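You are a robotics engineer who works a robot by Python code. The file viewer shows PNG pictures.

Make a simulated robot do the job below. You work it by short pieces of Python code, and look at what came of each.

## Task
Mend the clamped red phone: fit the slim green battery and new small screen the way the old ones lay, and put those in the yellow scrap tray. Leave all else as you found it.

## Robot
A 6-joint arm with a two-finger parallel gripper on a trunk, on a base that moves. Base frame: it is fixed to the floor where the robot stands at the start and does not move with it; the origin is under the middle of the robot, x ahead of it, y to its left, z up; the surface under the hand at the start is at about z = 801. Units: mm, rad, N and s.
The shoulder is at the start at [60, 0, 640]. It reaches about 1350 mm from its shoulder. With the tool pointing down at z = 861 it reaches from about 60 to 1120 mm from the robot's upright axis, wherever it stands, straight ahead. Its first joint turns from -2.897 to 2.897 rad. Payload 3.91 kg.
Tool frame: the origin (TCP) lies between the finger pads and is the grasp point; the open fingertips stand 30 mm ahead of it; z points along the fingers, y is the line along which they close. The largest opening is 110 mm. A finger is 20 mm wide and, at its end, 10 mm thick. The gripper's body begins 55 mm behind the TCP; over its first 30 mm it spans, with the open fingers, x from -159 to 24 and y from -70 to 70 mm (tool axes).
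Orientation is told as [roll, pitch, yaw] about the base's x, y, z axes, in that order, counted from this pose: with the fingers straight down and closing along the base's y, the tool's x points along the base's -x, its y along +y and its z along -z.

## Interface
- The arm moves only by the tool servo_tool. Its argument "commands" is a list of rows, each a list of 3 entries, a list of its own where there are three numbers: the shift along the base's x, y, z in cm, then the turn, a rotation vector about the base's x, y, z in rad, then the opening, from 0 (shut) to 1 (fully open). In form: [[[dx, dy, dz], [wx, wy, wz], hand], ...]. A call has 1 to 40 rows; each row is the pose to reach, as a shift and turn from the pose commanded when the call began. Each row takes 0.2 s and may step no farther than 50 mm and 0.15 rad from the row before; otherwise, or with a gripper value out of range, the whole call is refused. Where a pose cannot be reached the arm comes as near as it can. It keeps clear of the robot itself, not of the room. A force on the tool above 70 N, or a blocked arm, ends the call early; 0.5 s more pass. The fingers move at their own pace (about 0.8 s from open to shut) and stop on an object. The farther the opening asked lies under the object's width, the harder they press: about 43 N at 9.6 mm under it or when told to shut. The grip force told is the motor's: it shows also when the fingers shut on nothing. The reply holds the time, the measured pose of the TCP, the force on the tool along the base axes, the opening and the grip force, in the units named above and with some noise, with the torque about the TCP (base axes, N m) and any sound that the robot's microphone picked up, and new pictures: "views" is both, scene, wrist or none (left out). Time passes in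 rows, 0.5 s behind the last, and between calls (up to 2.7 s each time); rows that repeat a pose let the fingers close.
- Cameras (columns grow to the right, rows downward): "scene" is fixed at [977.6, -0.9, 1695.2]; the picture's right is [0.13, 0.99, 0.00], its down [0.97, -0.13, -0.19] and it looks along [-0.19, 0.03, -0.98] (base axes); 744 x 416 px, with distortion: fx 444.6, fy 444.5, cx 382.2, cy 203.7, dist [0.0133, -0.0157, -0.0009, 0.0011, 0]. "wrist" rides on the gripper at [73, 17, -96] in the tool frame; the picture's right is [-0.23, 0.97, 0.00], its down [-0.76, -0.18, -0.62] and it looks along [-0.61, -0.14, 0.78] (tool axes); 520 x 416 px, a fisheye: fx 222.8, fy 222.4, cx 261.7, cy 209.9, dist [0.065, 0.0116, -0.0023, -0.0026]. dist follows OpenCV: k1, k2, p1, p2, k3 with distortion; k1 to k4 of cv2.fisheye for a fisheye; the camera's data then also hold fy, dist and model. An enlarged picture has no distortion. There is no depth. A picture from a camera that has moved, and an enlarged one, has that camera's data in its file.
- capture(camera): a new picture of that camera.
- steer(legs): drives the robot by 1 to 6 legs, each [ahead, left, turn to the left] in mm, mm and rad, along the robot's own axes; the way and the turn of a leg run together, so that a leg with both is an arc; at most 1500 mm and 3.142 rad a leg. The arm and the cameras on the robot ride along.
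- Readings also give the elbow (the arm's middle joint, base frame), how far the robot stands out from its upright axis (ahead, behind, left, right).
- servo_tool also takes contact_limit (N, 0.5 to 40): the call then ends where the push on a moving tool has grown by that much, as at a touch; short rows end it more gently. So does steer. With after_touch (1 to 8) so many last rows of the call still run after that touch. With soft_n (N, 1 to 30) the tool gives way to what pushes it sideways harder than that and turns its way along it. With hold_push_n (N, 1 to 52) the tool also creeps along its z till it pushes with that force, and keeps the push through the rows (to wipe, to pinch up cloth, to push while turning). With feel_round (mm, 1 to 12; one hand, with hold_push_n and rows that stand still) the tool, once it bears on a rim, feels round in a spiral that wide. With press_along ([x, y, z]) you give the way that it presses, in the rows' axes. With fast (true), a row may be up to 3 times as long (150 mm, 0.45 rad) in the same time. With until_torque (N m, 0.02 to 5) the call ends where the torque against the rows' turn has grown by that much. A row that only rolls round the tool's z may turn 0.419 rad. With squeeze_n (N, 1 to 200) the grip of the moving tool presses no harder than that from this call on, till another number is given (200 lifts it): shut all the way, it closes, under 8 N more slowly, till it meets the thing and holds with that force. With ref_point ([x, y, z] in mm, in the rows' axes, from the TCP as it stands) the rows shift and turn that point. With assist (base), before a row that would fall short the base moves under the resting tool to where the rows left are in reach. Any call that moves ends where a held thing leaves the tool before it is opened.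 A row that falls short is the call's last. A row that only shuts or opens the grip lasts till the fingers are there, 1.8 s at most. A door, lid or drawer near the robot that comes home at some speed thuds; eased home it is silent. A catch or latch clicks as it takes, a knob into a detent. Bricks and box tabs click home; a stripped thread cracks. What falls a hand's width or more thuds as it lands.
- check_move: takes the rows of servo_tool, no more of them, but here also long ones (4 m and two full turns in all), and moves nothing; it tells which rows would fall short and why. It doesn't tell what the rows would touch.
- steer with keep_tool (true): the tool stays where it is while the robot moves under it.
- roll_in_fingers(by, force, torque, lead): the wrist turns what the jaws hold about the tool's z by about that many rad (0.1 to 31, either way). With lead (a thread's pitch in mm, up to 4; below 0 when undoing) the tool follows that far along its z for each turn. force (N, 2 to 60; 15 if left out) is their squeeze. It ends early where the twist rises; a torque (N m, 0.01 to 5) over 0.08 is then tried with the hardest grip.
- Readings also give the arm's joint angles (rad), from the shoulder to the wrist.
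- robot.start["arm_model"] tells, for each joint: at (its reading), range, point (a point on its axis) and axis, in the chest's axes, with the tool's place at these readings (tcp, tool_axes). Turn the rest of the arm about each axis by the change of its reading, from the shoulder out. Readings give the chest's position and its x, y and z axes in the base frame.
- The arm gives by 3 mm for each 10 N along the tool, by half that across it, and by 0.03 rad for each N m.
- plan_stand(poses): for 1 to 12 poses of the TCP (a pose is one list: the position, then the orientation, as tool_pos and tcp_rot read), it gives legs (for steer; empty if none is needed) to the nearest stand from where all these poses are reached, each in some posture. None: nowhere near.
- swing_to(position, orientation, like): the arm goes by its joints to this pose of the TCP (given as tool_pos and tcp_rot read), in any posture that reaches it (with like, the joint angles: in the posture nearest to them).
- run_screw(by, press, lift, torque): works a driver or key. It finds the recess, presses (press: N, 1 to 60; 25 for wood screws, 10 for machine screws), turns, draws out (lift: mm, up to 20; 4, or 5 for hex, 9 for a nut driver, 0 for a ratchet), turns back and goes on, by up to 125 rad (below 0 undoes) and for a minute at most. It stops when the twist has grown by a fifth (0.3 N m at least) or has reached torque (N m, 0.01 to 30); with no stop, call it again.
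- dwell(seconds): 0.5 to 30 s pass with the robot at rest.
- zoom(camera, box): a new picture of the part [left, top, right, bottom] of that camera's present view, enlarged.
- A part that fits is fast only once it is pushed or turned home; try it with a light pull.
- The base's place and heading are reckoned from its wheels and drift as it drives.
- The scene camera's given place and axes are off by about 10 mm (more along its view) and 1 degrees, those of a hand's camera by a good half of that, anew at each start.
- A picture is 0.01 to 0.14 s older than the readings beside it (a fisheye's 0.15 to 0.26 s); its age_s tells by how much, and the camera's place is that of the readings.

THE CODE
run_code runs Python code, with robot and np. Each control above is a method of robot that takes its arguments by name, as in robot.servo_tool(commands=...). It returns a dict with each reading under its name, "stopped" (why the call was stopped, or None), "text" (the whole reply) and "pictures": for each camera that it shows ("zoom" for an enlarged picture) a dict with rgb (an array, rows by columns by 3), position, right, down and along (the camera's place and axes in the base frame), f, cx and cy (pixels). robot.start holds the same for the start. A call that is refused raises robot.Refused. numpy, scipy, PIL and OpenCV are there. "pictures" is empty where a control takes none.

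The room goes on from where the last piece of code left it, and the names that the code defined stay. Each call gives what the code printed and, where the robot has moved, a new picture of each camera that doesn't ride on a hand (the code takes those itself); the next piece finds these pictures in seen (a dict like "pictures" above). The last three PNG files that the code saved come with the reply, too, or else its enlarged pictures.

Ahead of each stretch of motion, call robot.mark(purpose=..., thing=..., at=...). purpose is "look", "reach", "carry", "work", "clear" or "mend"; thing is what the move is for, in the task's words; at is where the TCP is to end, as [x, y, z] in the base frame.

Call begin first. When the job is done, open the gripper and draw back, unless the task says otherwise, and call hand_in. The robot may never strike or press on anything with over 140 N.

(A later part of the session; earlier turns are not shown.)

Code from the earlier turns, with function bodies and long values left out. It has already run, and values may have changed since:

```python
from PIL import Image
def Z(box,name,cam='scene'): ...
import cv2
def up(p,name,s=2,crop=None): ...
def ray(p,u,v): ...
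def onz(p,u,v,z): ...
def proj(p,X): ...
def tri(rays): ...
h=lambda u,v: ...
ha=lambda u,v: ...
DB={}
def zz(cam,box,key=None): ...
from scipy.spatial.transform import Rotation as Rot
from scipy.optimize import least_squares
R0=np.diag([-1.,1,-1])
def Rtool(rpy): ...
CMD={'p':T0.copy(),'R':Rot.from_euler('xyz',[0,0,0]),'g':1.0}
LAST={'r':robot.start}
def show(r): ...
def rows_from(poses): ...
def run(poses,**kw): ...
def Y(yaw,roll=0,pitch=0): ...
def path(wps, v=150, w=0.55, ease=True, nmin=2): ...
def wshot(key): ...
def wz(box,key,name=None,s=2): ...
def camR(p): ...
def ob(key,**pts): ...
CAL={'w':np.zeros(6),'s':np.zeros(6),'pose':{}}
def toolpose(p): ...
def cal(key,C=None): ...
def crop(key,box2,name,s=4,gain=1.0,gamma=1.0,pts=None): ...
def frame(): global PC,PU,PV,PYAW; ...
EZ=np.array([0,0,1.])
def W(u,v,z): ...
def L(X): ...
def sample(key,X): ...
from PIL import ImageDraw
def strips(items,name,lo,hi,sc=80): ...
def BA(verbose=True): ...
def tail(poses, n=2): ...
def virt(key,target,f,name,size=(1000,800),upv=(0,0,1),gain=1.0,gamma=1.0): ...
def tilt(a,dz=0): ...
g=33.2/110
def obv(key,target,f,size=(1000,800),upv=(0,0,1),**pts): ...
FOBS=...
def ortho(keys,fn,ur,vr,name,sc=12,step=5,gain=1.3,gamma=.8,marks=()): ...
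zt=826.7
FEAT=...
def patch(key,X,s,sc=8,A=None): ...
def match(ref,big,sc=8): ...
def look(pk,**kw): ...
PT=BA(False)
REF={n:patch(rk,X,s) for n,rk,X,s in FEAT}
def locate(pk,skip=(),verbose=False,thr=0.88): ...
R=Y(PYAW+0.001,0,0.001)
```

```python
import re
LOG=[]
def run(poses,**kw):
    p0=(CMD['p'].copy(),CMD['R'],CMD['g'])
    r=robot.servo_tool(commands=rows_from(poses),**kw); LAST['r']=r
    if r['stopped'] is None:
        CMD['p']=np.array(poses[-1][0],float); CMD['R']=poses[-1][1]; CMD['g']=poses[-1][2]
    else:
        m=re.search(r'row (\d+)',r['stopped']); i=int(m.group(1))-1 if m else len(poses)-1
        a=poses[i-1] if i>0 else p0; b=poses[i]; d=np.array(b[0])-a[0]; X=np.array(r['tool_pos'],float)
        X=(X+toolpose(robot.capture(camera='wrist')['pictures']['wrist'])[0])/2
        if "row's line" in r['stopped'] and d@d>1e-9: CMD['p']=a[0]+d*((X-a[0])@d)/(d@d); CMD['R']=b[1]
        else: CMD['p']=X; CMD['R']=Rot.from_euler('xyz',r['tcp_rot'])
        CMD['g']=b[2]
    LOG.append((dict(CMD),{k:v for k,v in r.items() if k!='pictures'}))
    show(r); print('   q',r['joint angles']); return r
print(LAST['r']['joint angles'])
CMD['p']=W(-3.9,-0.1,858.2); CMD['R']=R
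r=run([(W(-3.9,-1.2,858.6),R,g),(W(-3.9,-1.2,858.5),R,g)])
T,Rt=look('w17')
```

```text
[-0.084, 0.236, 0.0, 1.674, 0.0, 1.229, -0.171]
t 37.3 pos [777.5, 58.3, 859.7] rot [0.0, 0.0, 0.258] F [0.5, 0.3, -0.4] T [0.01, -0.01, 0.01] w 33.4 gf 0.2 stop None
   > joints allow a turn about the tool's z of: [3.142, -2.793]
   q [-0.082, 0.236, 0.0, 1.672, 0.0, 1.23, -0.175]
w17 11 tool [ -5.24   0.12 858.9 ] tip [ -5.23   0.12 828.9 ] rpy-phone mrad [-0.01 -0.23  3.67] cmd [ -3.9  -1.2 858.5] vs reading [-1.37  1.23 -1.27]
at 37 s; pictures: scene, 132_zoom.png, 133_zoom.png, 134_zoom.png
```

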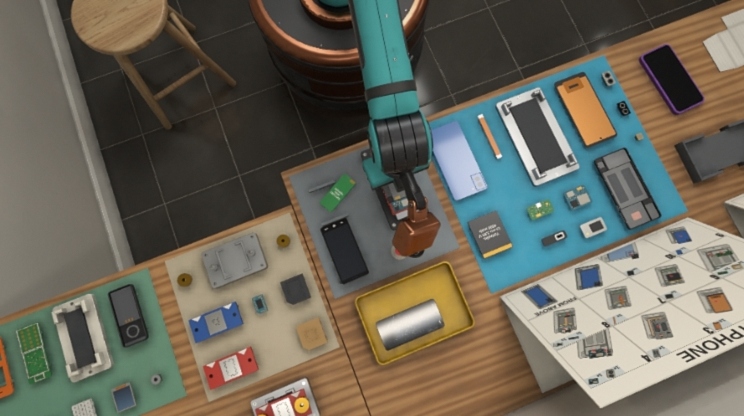

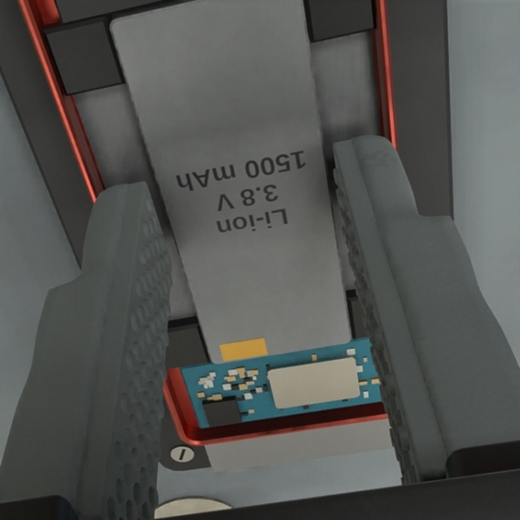

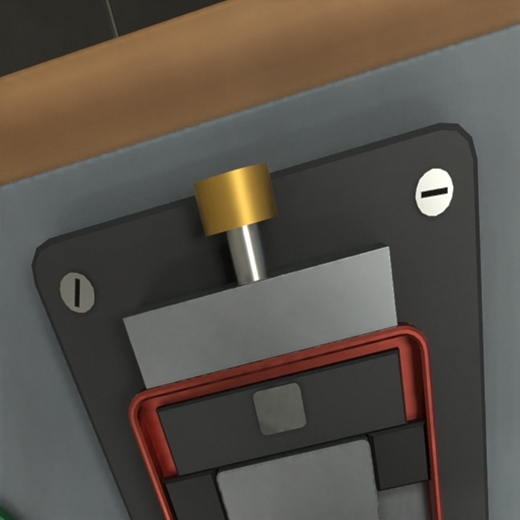

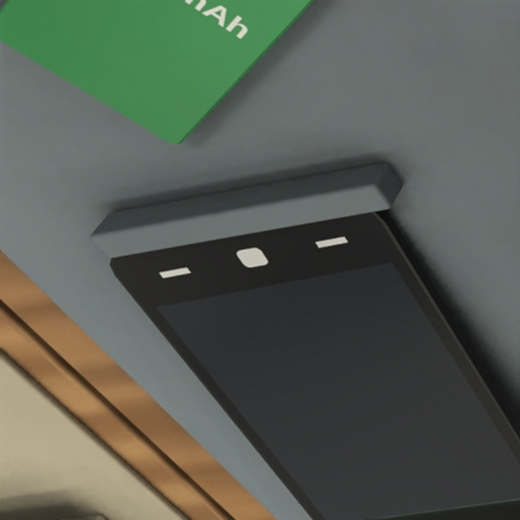

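```python
r=run([(W(-3.9,-1.2,z),R,g) for z in (857,855.3,853.7,852.4,851.7)],contact_limit=4)
T,Rt=look('w18'); up(DB['w18_a'],'z1.png',2)
```

```text
t 38.4 pos [776.5, 57.8, 858.0] rot [-0.001, 0.0, 0.256] F [1.0, -0.7, 1.3] T [-0.07, -0.03, 0.01] w 33.6 gf 0.5 stop stopped in row 3: the force on the tool changed by as much as was asked; the commanded pose now lies on the row's line, as far along as the tool got
   > joints allow a turn about the tool's z of: [3.142, -2.793]
   > stopped in row 3: the force on the tool changed by as much as was asked; the commanded pose now lies on the row's line, as far along as the tool got
   q [-0.082, 0.236, 0.0, 1.674, -0.003, 1.229, -0.173]
w18 11 tool [ -4.8   -0.87 858.22] tip [ -4.79  -0.93 828.22] rpy-phone mrad [-2.03 -0.22  3.28] cmd [ -3.9   -1.2  858.22] vs reading [-0.54 -0.1   0.  ]
at 38 s; pictures: scene, z1.png
```

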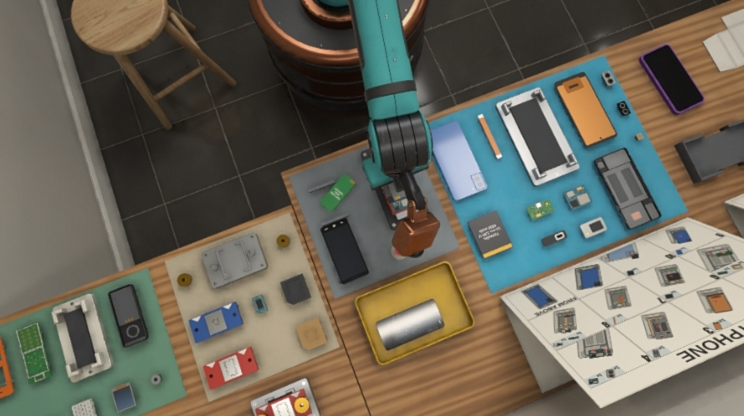

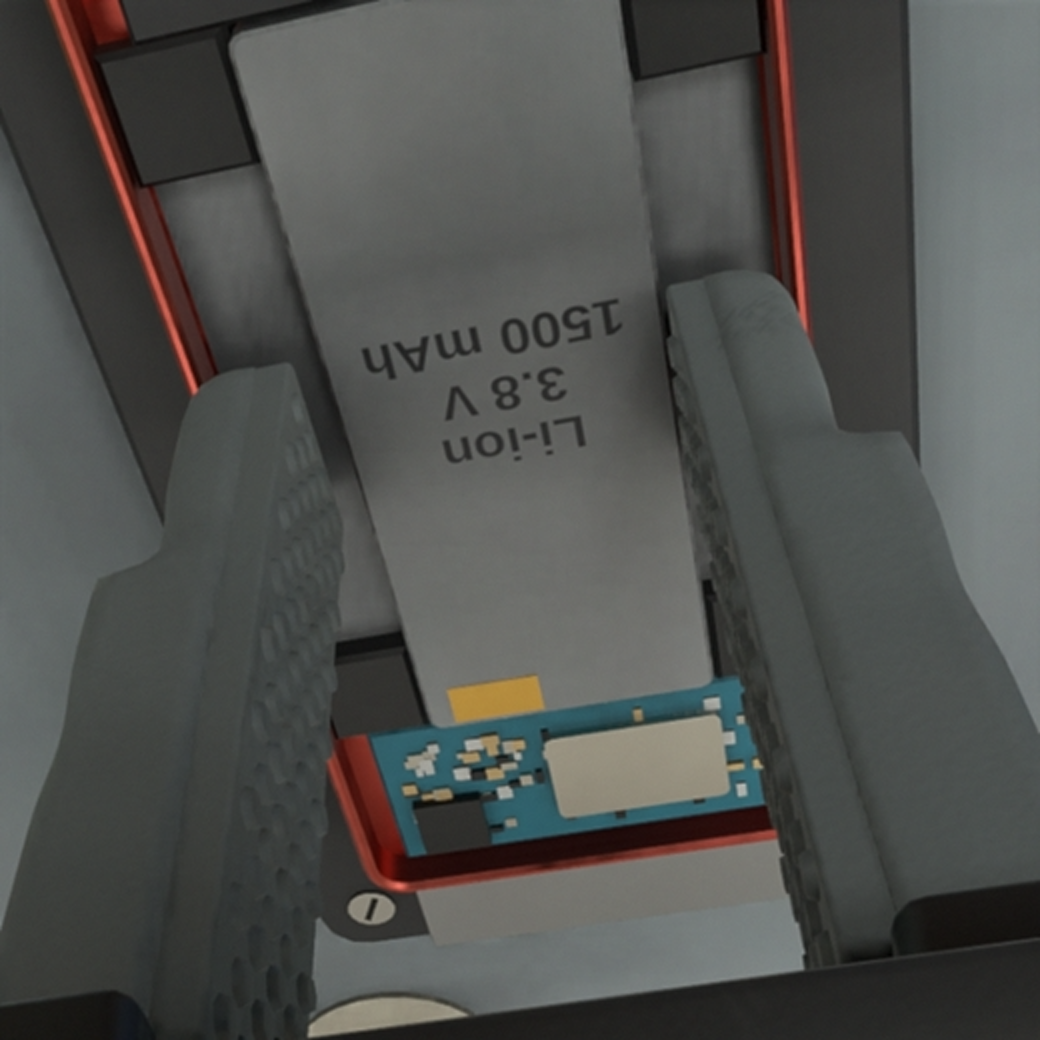

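```python
r=run([(W(-3.9,v,z),R,g) for v,z in ((-0.8,857.4),(-0.4,857.0),(0,856.8),(0.3,856.6),(0.6,856.4),(0.6,856.0))],contact_limit=8)
T,Rt=look('w19'); up(DB['w19_a'],'z1.png',2)
```

```text
t 39.8 pos [776.4, 58.3, 858.0] rot [-0.006, 0.001, 0.254] F [-1.7, -2.4, 2.6] T [-0.18, 0.03, -0.14] w 33.6 gf 0.6 stop None
   > joints allow a turn about the tool's z of: [3.142, -2.793]
   q [-0.084, 0.237, 0.0, 1.674, -0.005, 1.229, -0.169]
w19 11 tool [ -5.02  -0.4  858.09] tip [ -5.02  -0.55 828.09] rpy-phone mrad [-4.76  0.24  3.26] cmd [ -3.9   0.6 856. ] vs reading [-0.37  0.36  0.11]
at 40 s; pictures: scene, z1.png
```

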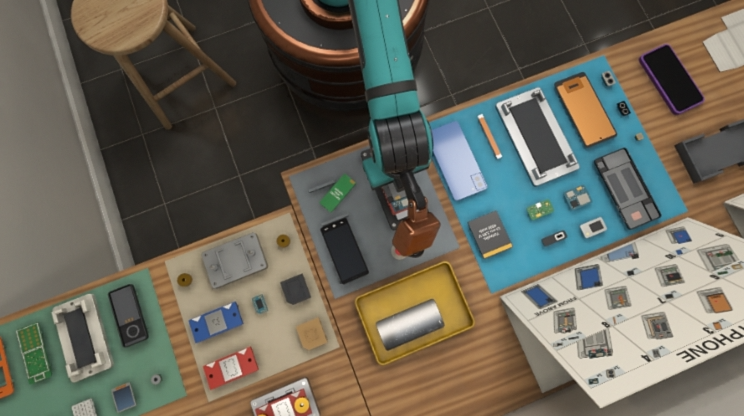

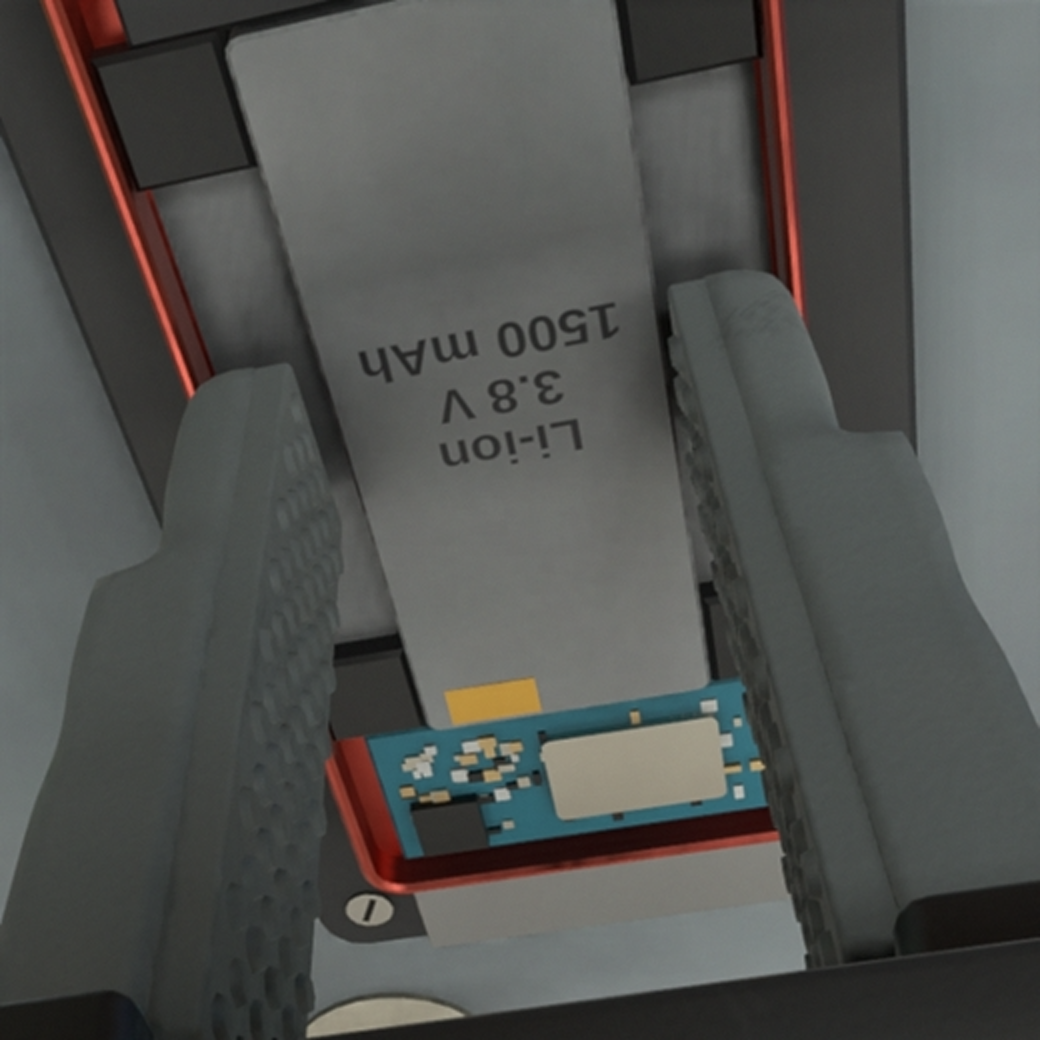

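```python
r=run([(W(-4.3,v,z),R,g) for v,z in ((0.6,856.8),(0.6,857.3),(0.6,857.3))])
T,Rt=look('w20'); up(DB['w20_a'],'z1.png',2)
```

```text
t 40.4 pos [776.9, 59.3, 858.4] rot [-0.004, 0.001, 0.254] F [-0.1, -1.1, 3.6] T [-0.14, -0.05, -0.04] w 33.6 gf 0.5 stop None
   > joints allow a turn about the tool's z of: [3.142, -2.793]
   q [-0.084, 0.237, 0.0, 1.674, -0.005, 1.229, -0.169]
w20 11 tool [ -4.62  -0.23 858.12] tip [ -4.65  -0.35 828.12] rpy-phone mrad [-3.91  0.96  0.95] cmd [ -4.3   0.6 857.3] vs reading [-0.29  0.11 -0.02]
at 40 s; pictures: scene, z1.png
```

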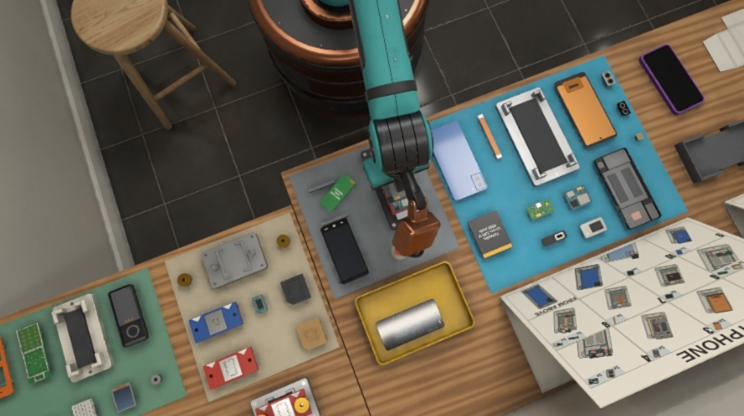

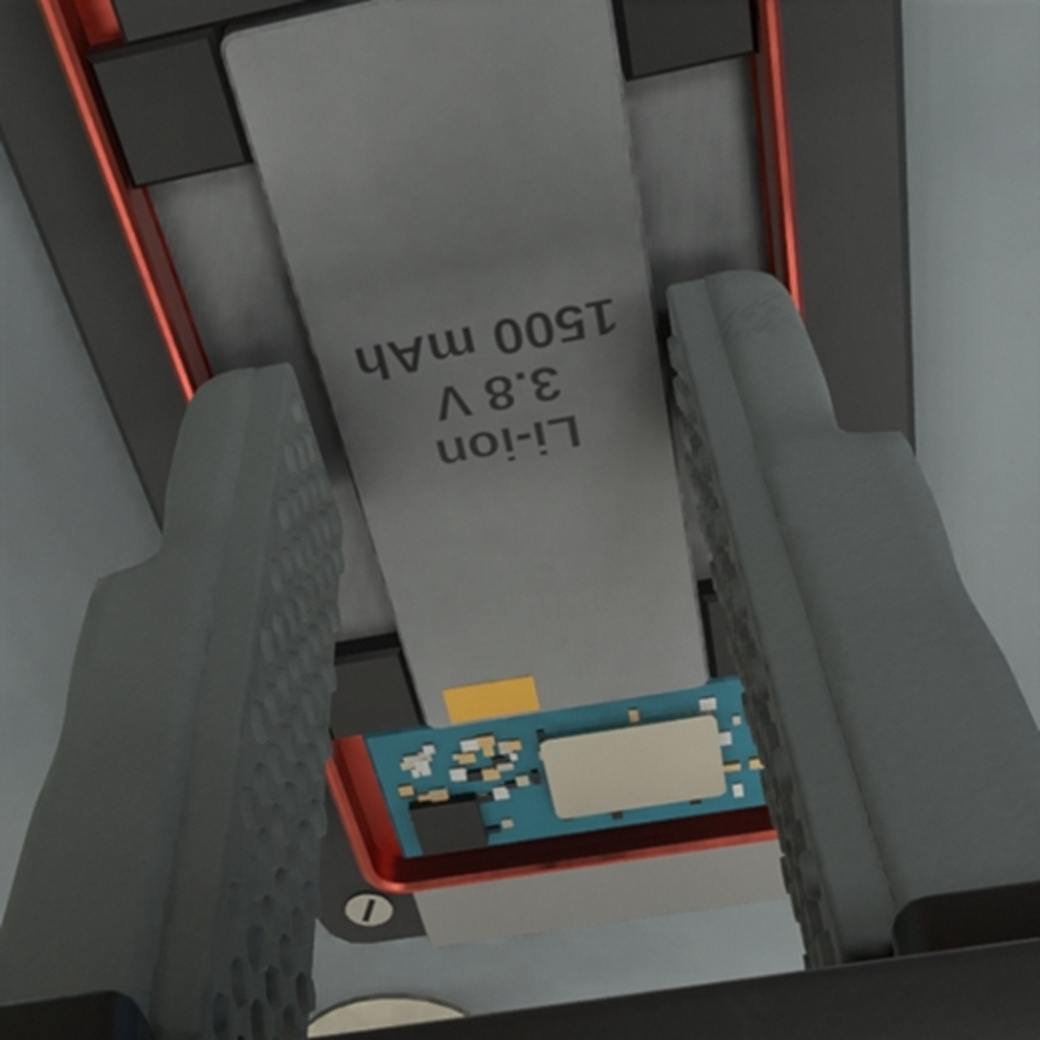

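```python
g2=30.1/110
r=run([(W(-4.1,0.2,857.3),R,g2),(W(-4.1,0.2,856.8),R,g2)])
T,Rt=look('w21')
up(DB['w21_a'],'z1.png',2)
```

```text
t 41.0 pos [777.1, 60.9, 857.7] rot [0.002, 0.0, 0.256] F [0.2, -0.6, 2.2] T [-0.01, -0.07, -0.01] w 30.9 gf 0.0 stop None
   > joints allow a turn about the tool's z of: [3.142, -2.793]
   q [-0.082, 0.236, 0.0, 1.676, 0.003, 1.225, -0.173]
w21 11 tool [ -4.38   0.54 857.69] tip [ -4.33   0.6  827.69] rpy-phone mrad [ 2.11 -1.75  2.13] cmd [ -4.1   0.2 856.8] vs reading [-0.45 -1.04 -0.13]
at 41 s; pictures: scene, z1.png
```

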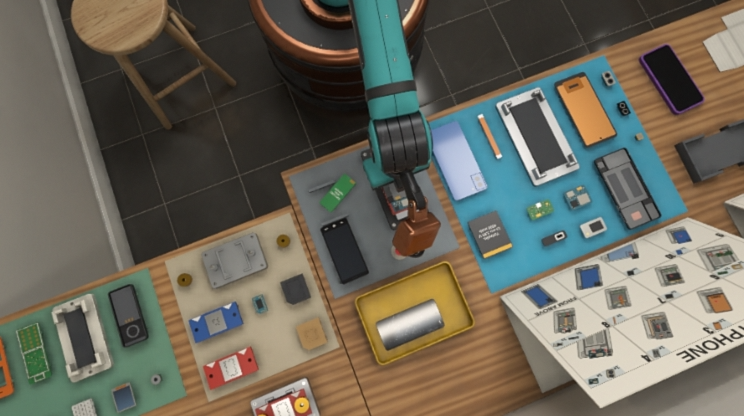

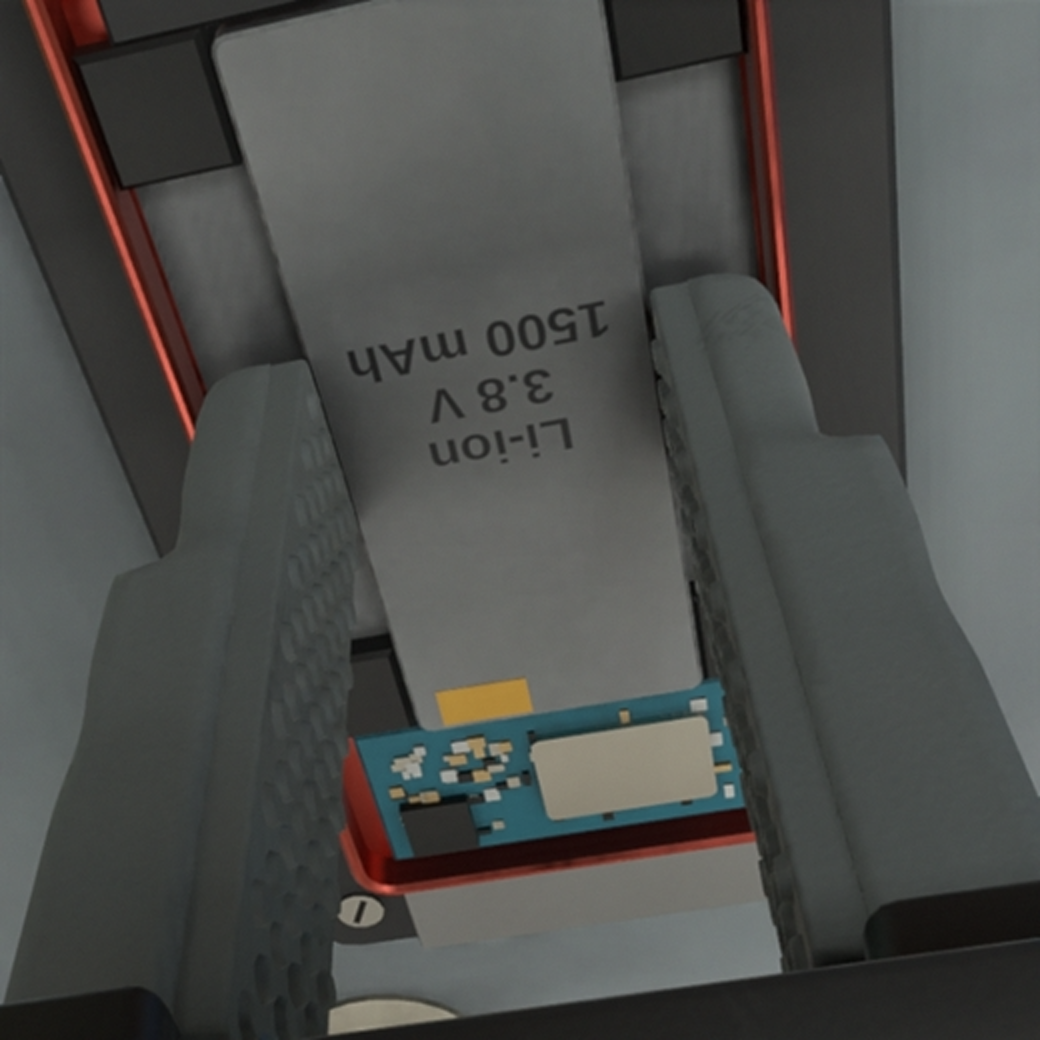

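```python
wz([225,150,305,215],'w21_z','z2.png'); wz([270,140,340,205],'w21_y','z3.png')
ortho(['w21_z','w21_y','w21_a'],lambda u,v:W(u,v,826.7+0*u),(-28,12),(-33,33),'z1.png',sc=20,step=2)
c=cal('w21_a')
for o in [(305,360),(355,520),(651,292)]:
    X=onz(c,*h(*o),826.7); oo,d=ray(c,*h(*o)); ot=c['Rt'].T@(oo-c['T']); dt=c['Rt'].T@d
    print(L(X), ot+dt*(30-ot[2])/dt[2])
for k,(sx,sy),uv in FOBS:
    c=cal(k); oo,d=ray(c,*uv); ot=c['Rt'].T@(oo-c['T']); dt=c['Rt'].T@d; X=ot+dt*(30-ot[2])/dt[2]; print(k,sx,sy,X-[0,sy*DB[k]['width']/2,0])
```

```text
[-13.47 -15.84 826.7 ] [  9.68 -16.23  30.  ]
[  5.46 -15.79 826.7 ] [ -9.09 -16.21  30.  ]
[-13.34  16.72 826.7 ] [ 9.52 16.09 30.  ]
w0_fR 1 -1 [ 9.33 -0.73 30.  ]
w0_fR -1 -1 [-9.87 -1.04 30.  ]
w0_fL 1 1 [ 9.44  0.75 30.  ]
w0_fL -1 1 [-9.22  0.86 30.  ]
w2_b 1 -1 [ 9.5 -1.  30. ]
w2_b -1 -1 [-9.52 -0.93 30.  ]
w2_a 1 1 [ 9.67  0.86 30.  ]
w2_a -1 1 [-9.83  0.77 30.  ]
w3_a 1 -1 [ 9.59 -0.68 30.  ]
w3_a -1 -1 [-9.6 -1.  30. ]
w3_a 1 1 [ 9.67  1.18 30.  ]
w14_a 1 -1 [ 9.66 -0.74 30.  ]
w14_a -1 -1 [-9.06 -0.6  30.  ]
w14_a 1 1 [ 9.6   0.69 30.  ]
w4_a 1 -1 [ 9.57 -0.77 30.  ]
w4_a 1 1 [ 9.65  0.84 30.  ]
at 41 s; pictures: z2.png, z3.png, z1.png
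```

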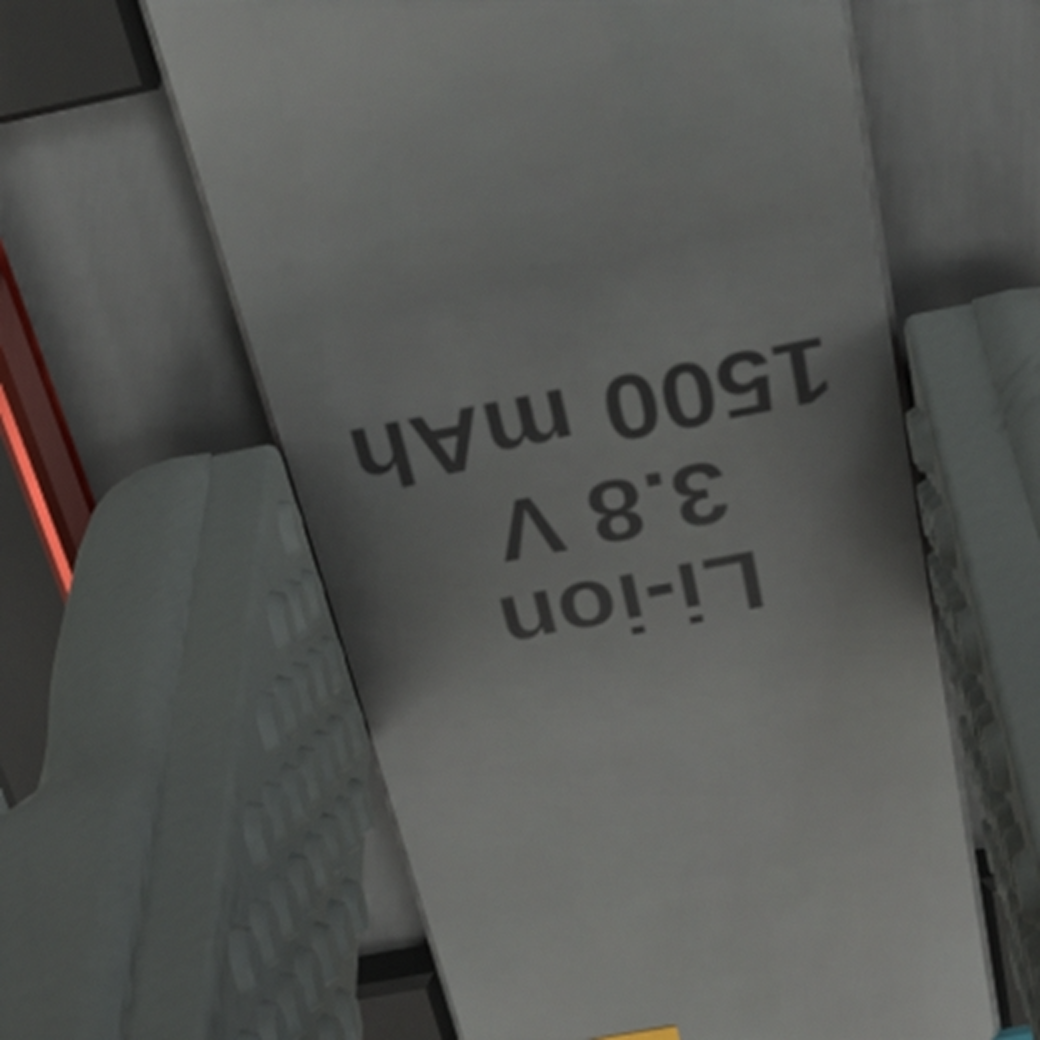

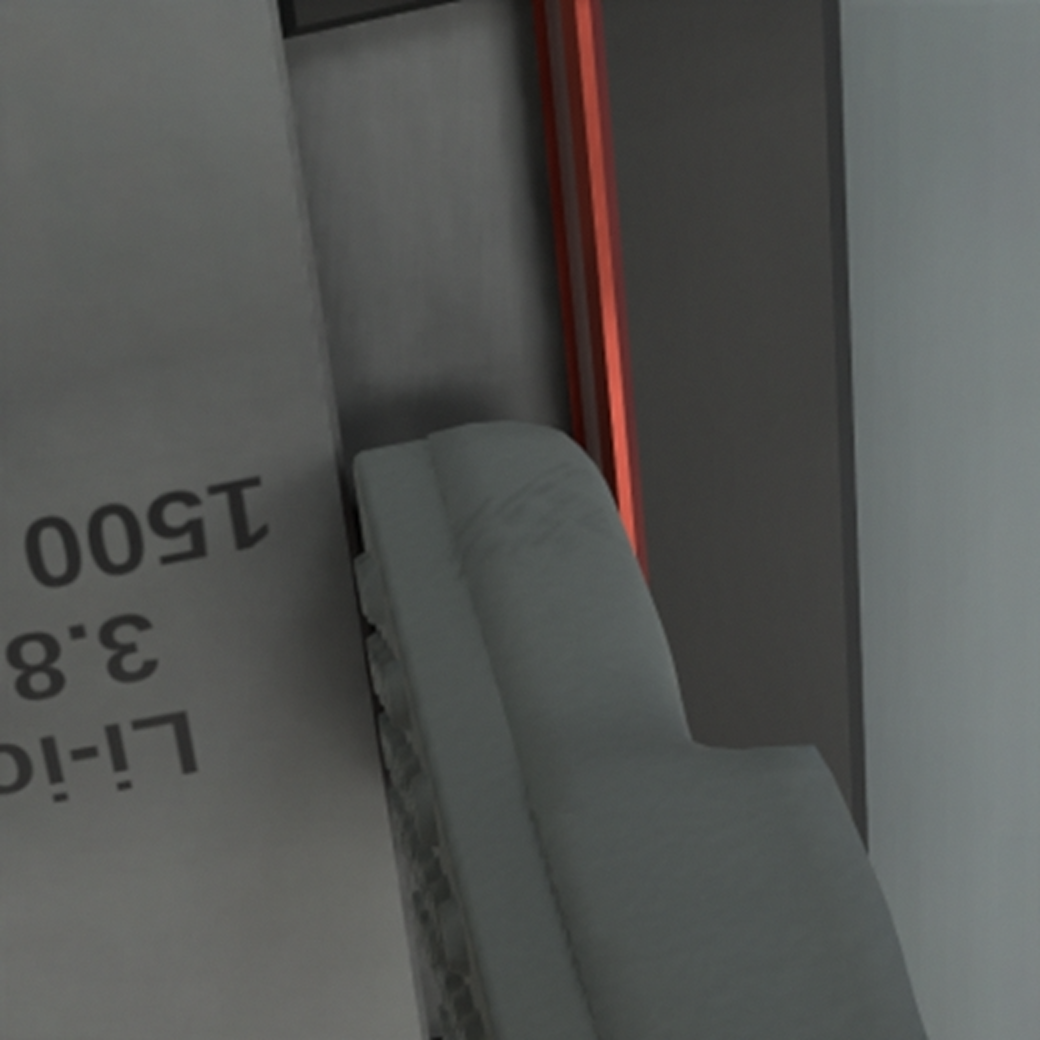

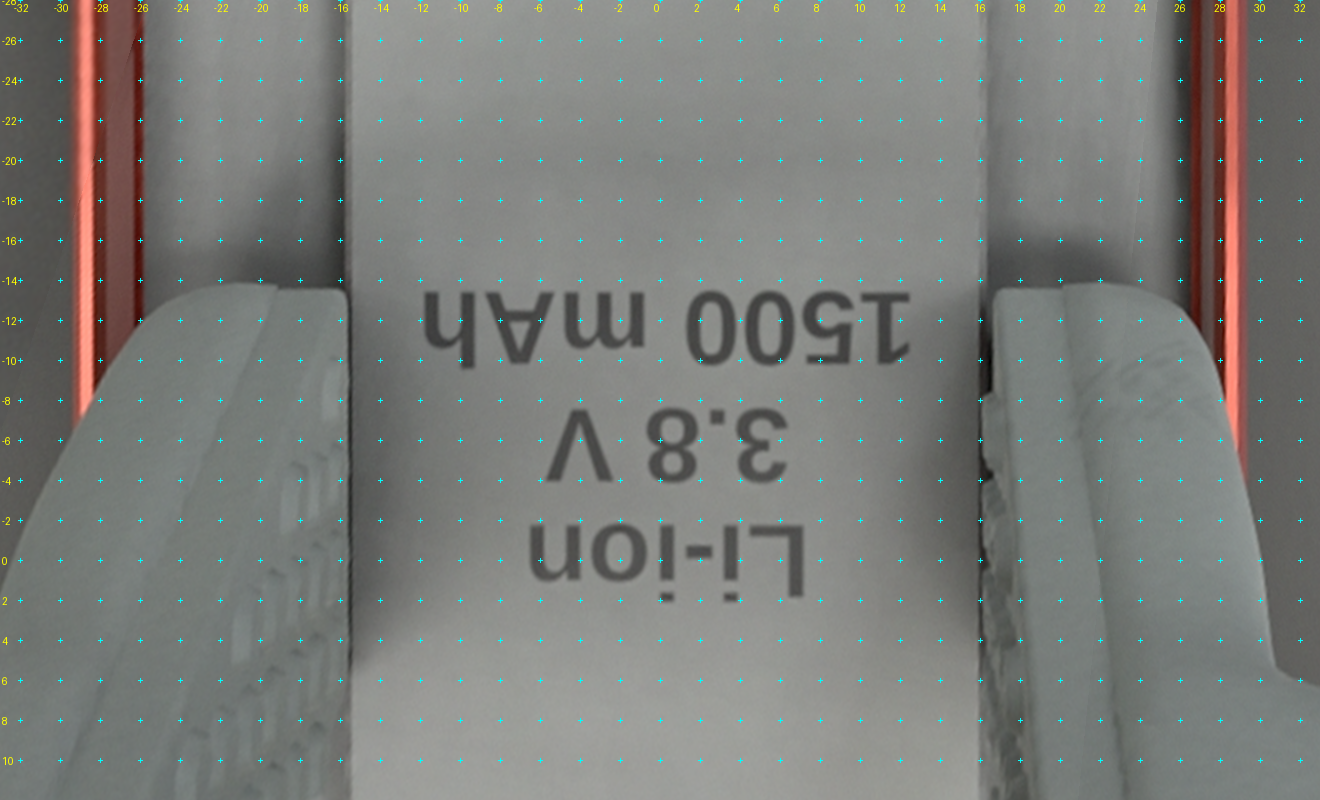

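```python
g=33.15/110
r=run([(W(-4.1,0.1,856.6),R,g),(W(-4.1,0.1,856.0),R,g),(W(-4.1,0.1,855.2),R,g)])
T,Rt=look('w22')
up(DB['w22_a'],'z1.png',2)
```

```text
t 42.1 pos [776.7, 59.1, 853.1] rot [0.001, 0.0, 0.255] F [-0.4, 0.4, 0.3] T [-0.03, 0.02, -0.02] w 33.7 gf 0.1 stop None
   > joints allow a turn about the tool's z of: [3.142, -2.793]
   q [-0.082, 0.237, 0.0, 1.681, 0.002, 1.22, -0.173]
w22 11 tool [ -4.5    0.41 855.79] tip [ -4.47   0.45 825.79] rpy-phone mrad [ 1.26 -1.11  1.53] cmd [ -4.1   0.1 855.2] vs reading [-0.76  0.44  1.94]
at 42 s; pictures: scene, z1.png
```

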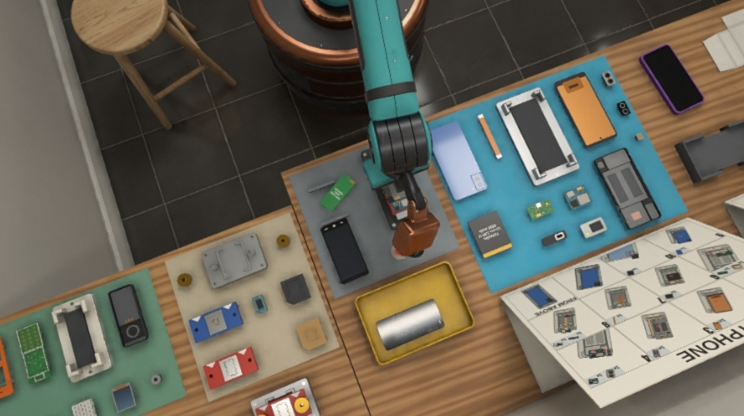

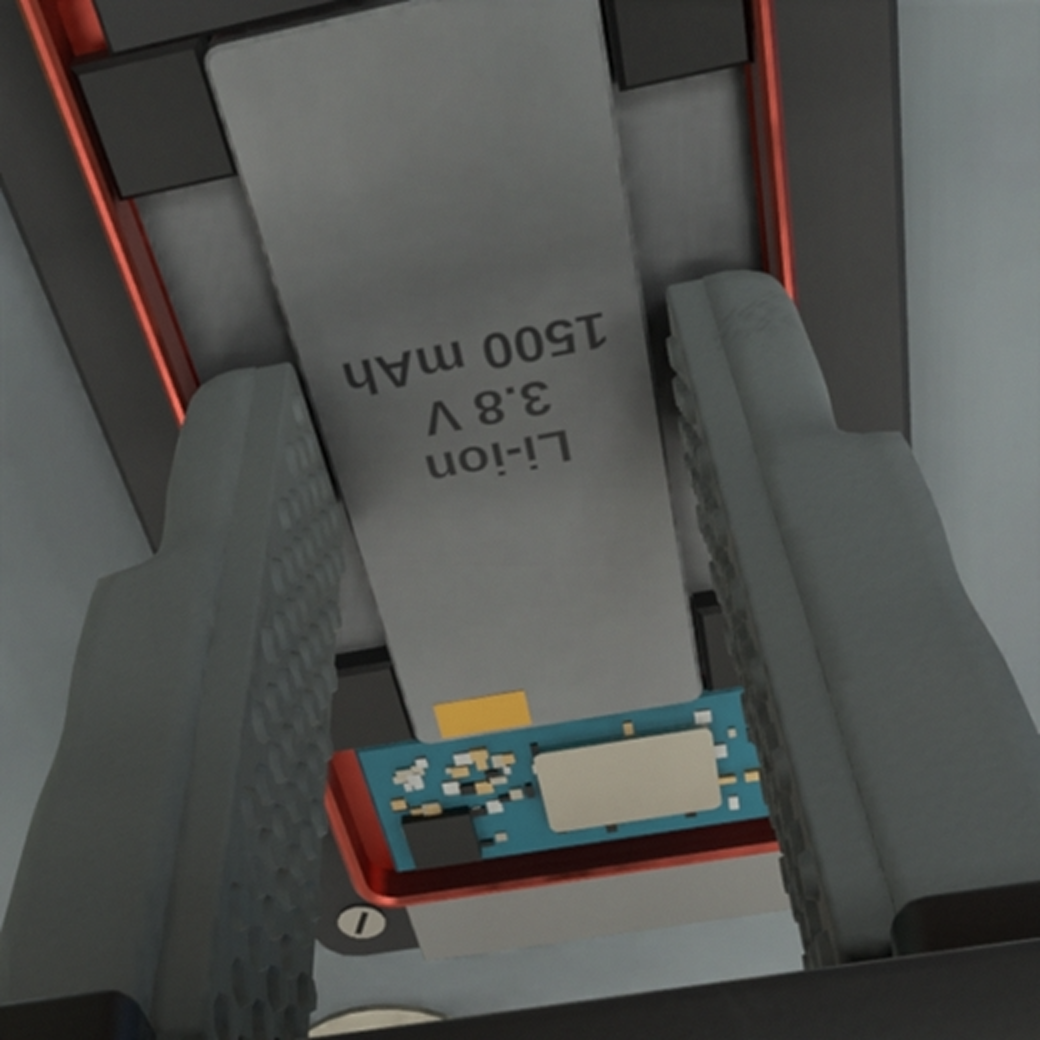

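```python
r=run([(W(-4.1,0.1,853.8),R,g),(W(-4.1,0.1,852.8),R,g)],contact_limit=4)
pg=CMD['p'].copy()
r=run([(pg,R,0.)],squeeze_n=20)
T,Rt=look('w23'); up(DB['w23_a'],'z1.png',2)
robot.mark(purpose='carry',thing='old battery',at=list(W(213.,-20.,835.)))
r=run([(pg+[0,0,z],R,0.) for z in (1.5,4,7,11,15)],contact_limit=15)
T,Rt=look('w24'); up(DB['w24_a'],'z2.png',2)
```

```text
t 42.8 pos [776.0, 59.5, 852.4] rot [0.001, -0.002, 0.255] F [0.3, 0.2, 0.4] T [0.0, 0.01, 0.02] w 33.6 gf 0.1 stop None
   > joints allow a turn about the tool's z of: [3.142, -2.793]
   q [-0.082, 0.237, 0.0, 1.682, 0.002, 1.218, -0.173]
t 43.5 pos [775.9, 59.5, 852.4] rot [0.001, -0.002, 0.254] F [-0.5, -1.3, 2.5] T [0.05, -0.03, 0.01] w 31.0 gf 16.8 stop None
   > mean force: [0.09, -0.8, 2.52]
   > joints allow a turn about the tool's z of: [3.142, -2.793]
   q [-0.082, 0.237, 0.0, 1.682, 0.002, 1.218, -0.171]
w23 11 tool [ -5.03   0.37 853.06] tip [ -4.97   0.42 823.06] rpy-phone mrad [ 1.56 -1.88  1.38] cmd [ -4.1   0.1 852.8] vs reading [-0.61  0.09  0.46]
t 45.0 pos [776.7, 59.9, 868.2] rot [0.001, 0.0, 0.254] F [-0.4, 0.5, 0.1] T [0.0, 0.0, -0.02] w 31.0 gf 16.4 stop None
   > joints allow a turn about the tool's z of: [3.142, -2.793]
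   q [-0.082, 0.232, 0.0, 1.663, 0.002, 1.244, -0.171]
w24 9 tool [ -4.81   0.59 865.37] tip [ -4.8    0.63 835.37] rpy-phone mrad [ 1.41 -0.37  1.55] cmd [ -4.1   0.1 867.8] vs reading [-0.39 -0.15 -2.47]
at 45 s; pictures: scene, z1.png, z2.png
```

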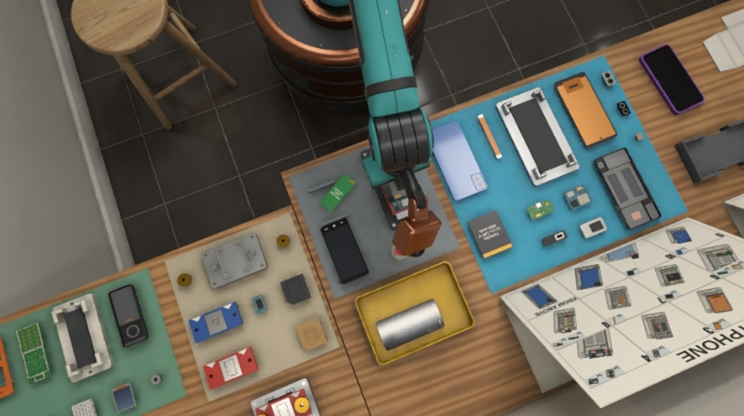

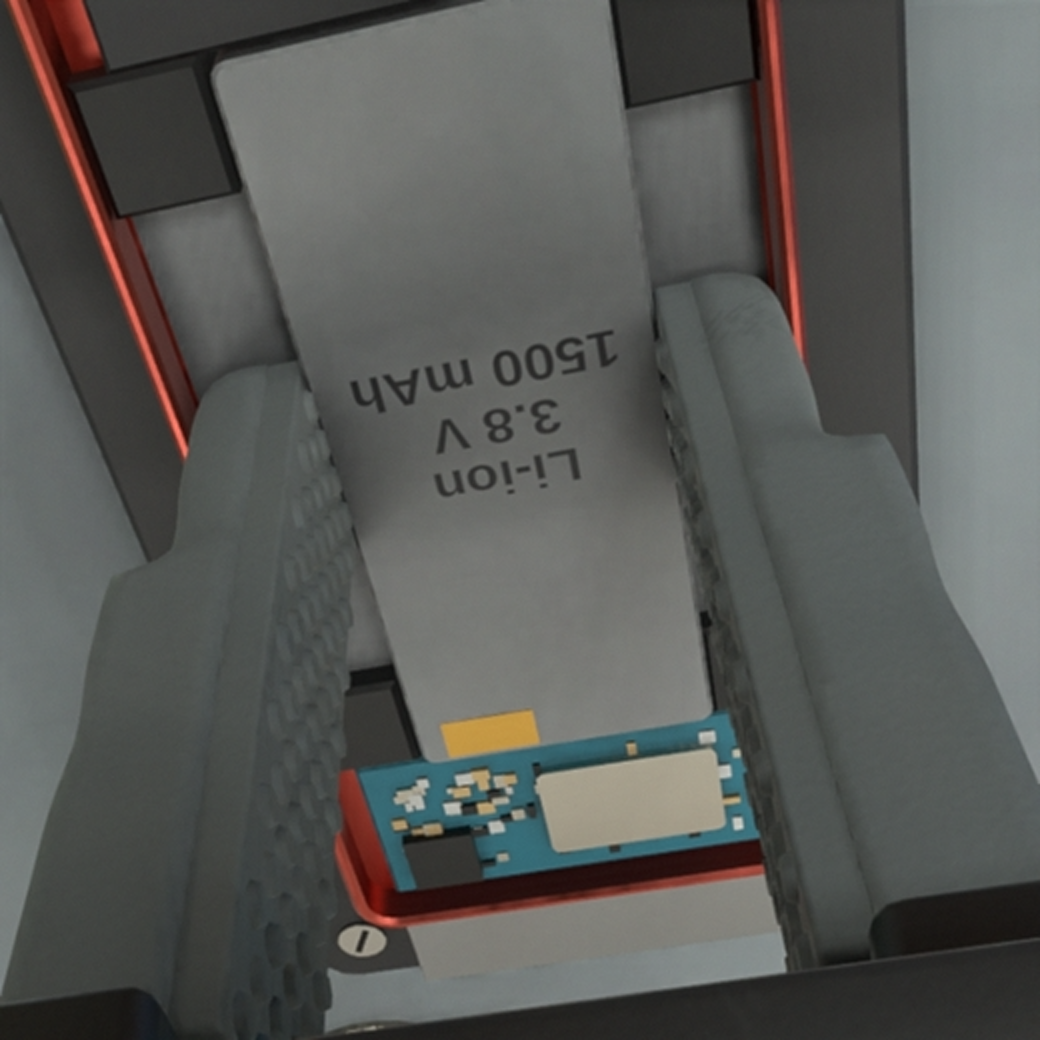

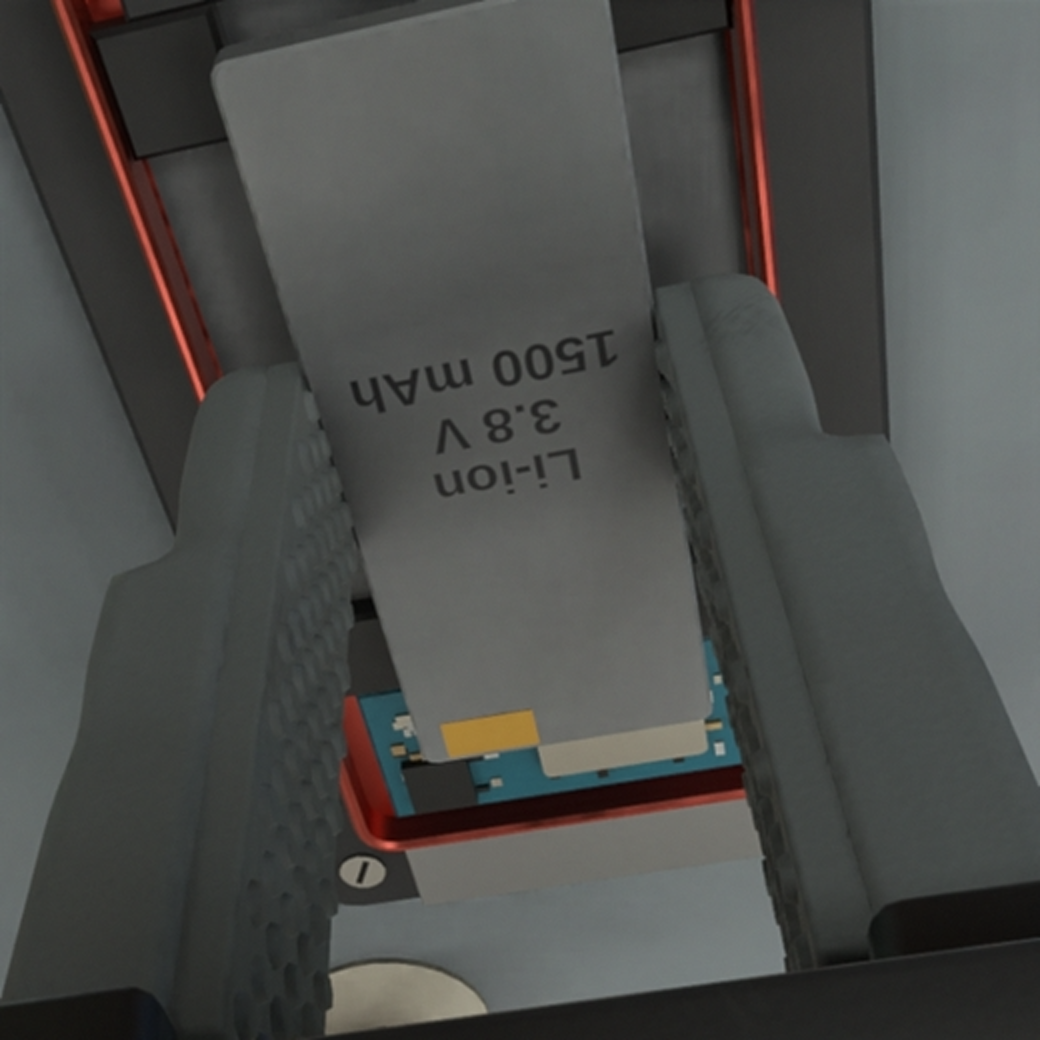

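```python
zz('scene',[345,250,485,375],'s24_tray')
ortho(['s24_tray'],lambda u,v:W(u,v,805+0*u),(165,335),(-180,60),'z1.png',sc=5,step=10,gain=1,gamma=1)
# new battery frame
d=(PT['g1']+PT['g2']-PT['g3']-PT['g4']); e=(PT['g2']+PT['g3']-PT['g1']-PT['g4'])
print(np.arctan2(d[1],d[0]),np.arctan2(e[1],e[0])+np.pi/2)
c=cal('w5_c'); cs=[onz(c,*h(*a),805.5) for a in [(698,263),(948,486),(612,866),(378,709)]]; print(cs)
BC=np.mean(cs,0)*[1,1,0]; d=cs[0]+cs[1]-cs[2]-cs[3]; BY=np.arctan2(d[1],d[0]); print(BC,BY)
def B(a,b,z):
    return BC+np.multiply.outer(a,[np.cos(BY),np.sin(BY),0])+np.multiply.outer(b,[-np.sin(BY),np.cos(BY),0])+np.multiply.outer(z,EZ)
ortho(['s0_bat'],lambda u,v:B(u,v,805.75+0*u),(-55,50),(-45,45),'z2.png',sc=10)
ortho(['w5_c'],lambda u,v:B(u,v,805.75+0*u),(-55,50),(-45,45),'z3.png',sc=10)
```

```text
2.3292863500292134 2.3116732886611677
[array([744.66, -39.17, 805.5 ]), array([767.93, -17.62, 805.5 ]), array([822.69, -75.82, 805.5 ]), array([799.19, -97.46, 805.5 ])]
[783.62 -57.52   0.  ] 2.3242995736231347
at 45 s; pictures: z1.png, z2.png, z3.png
```

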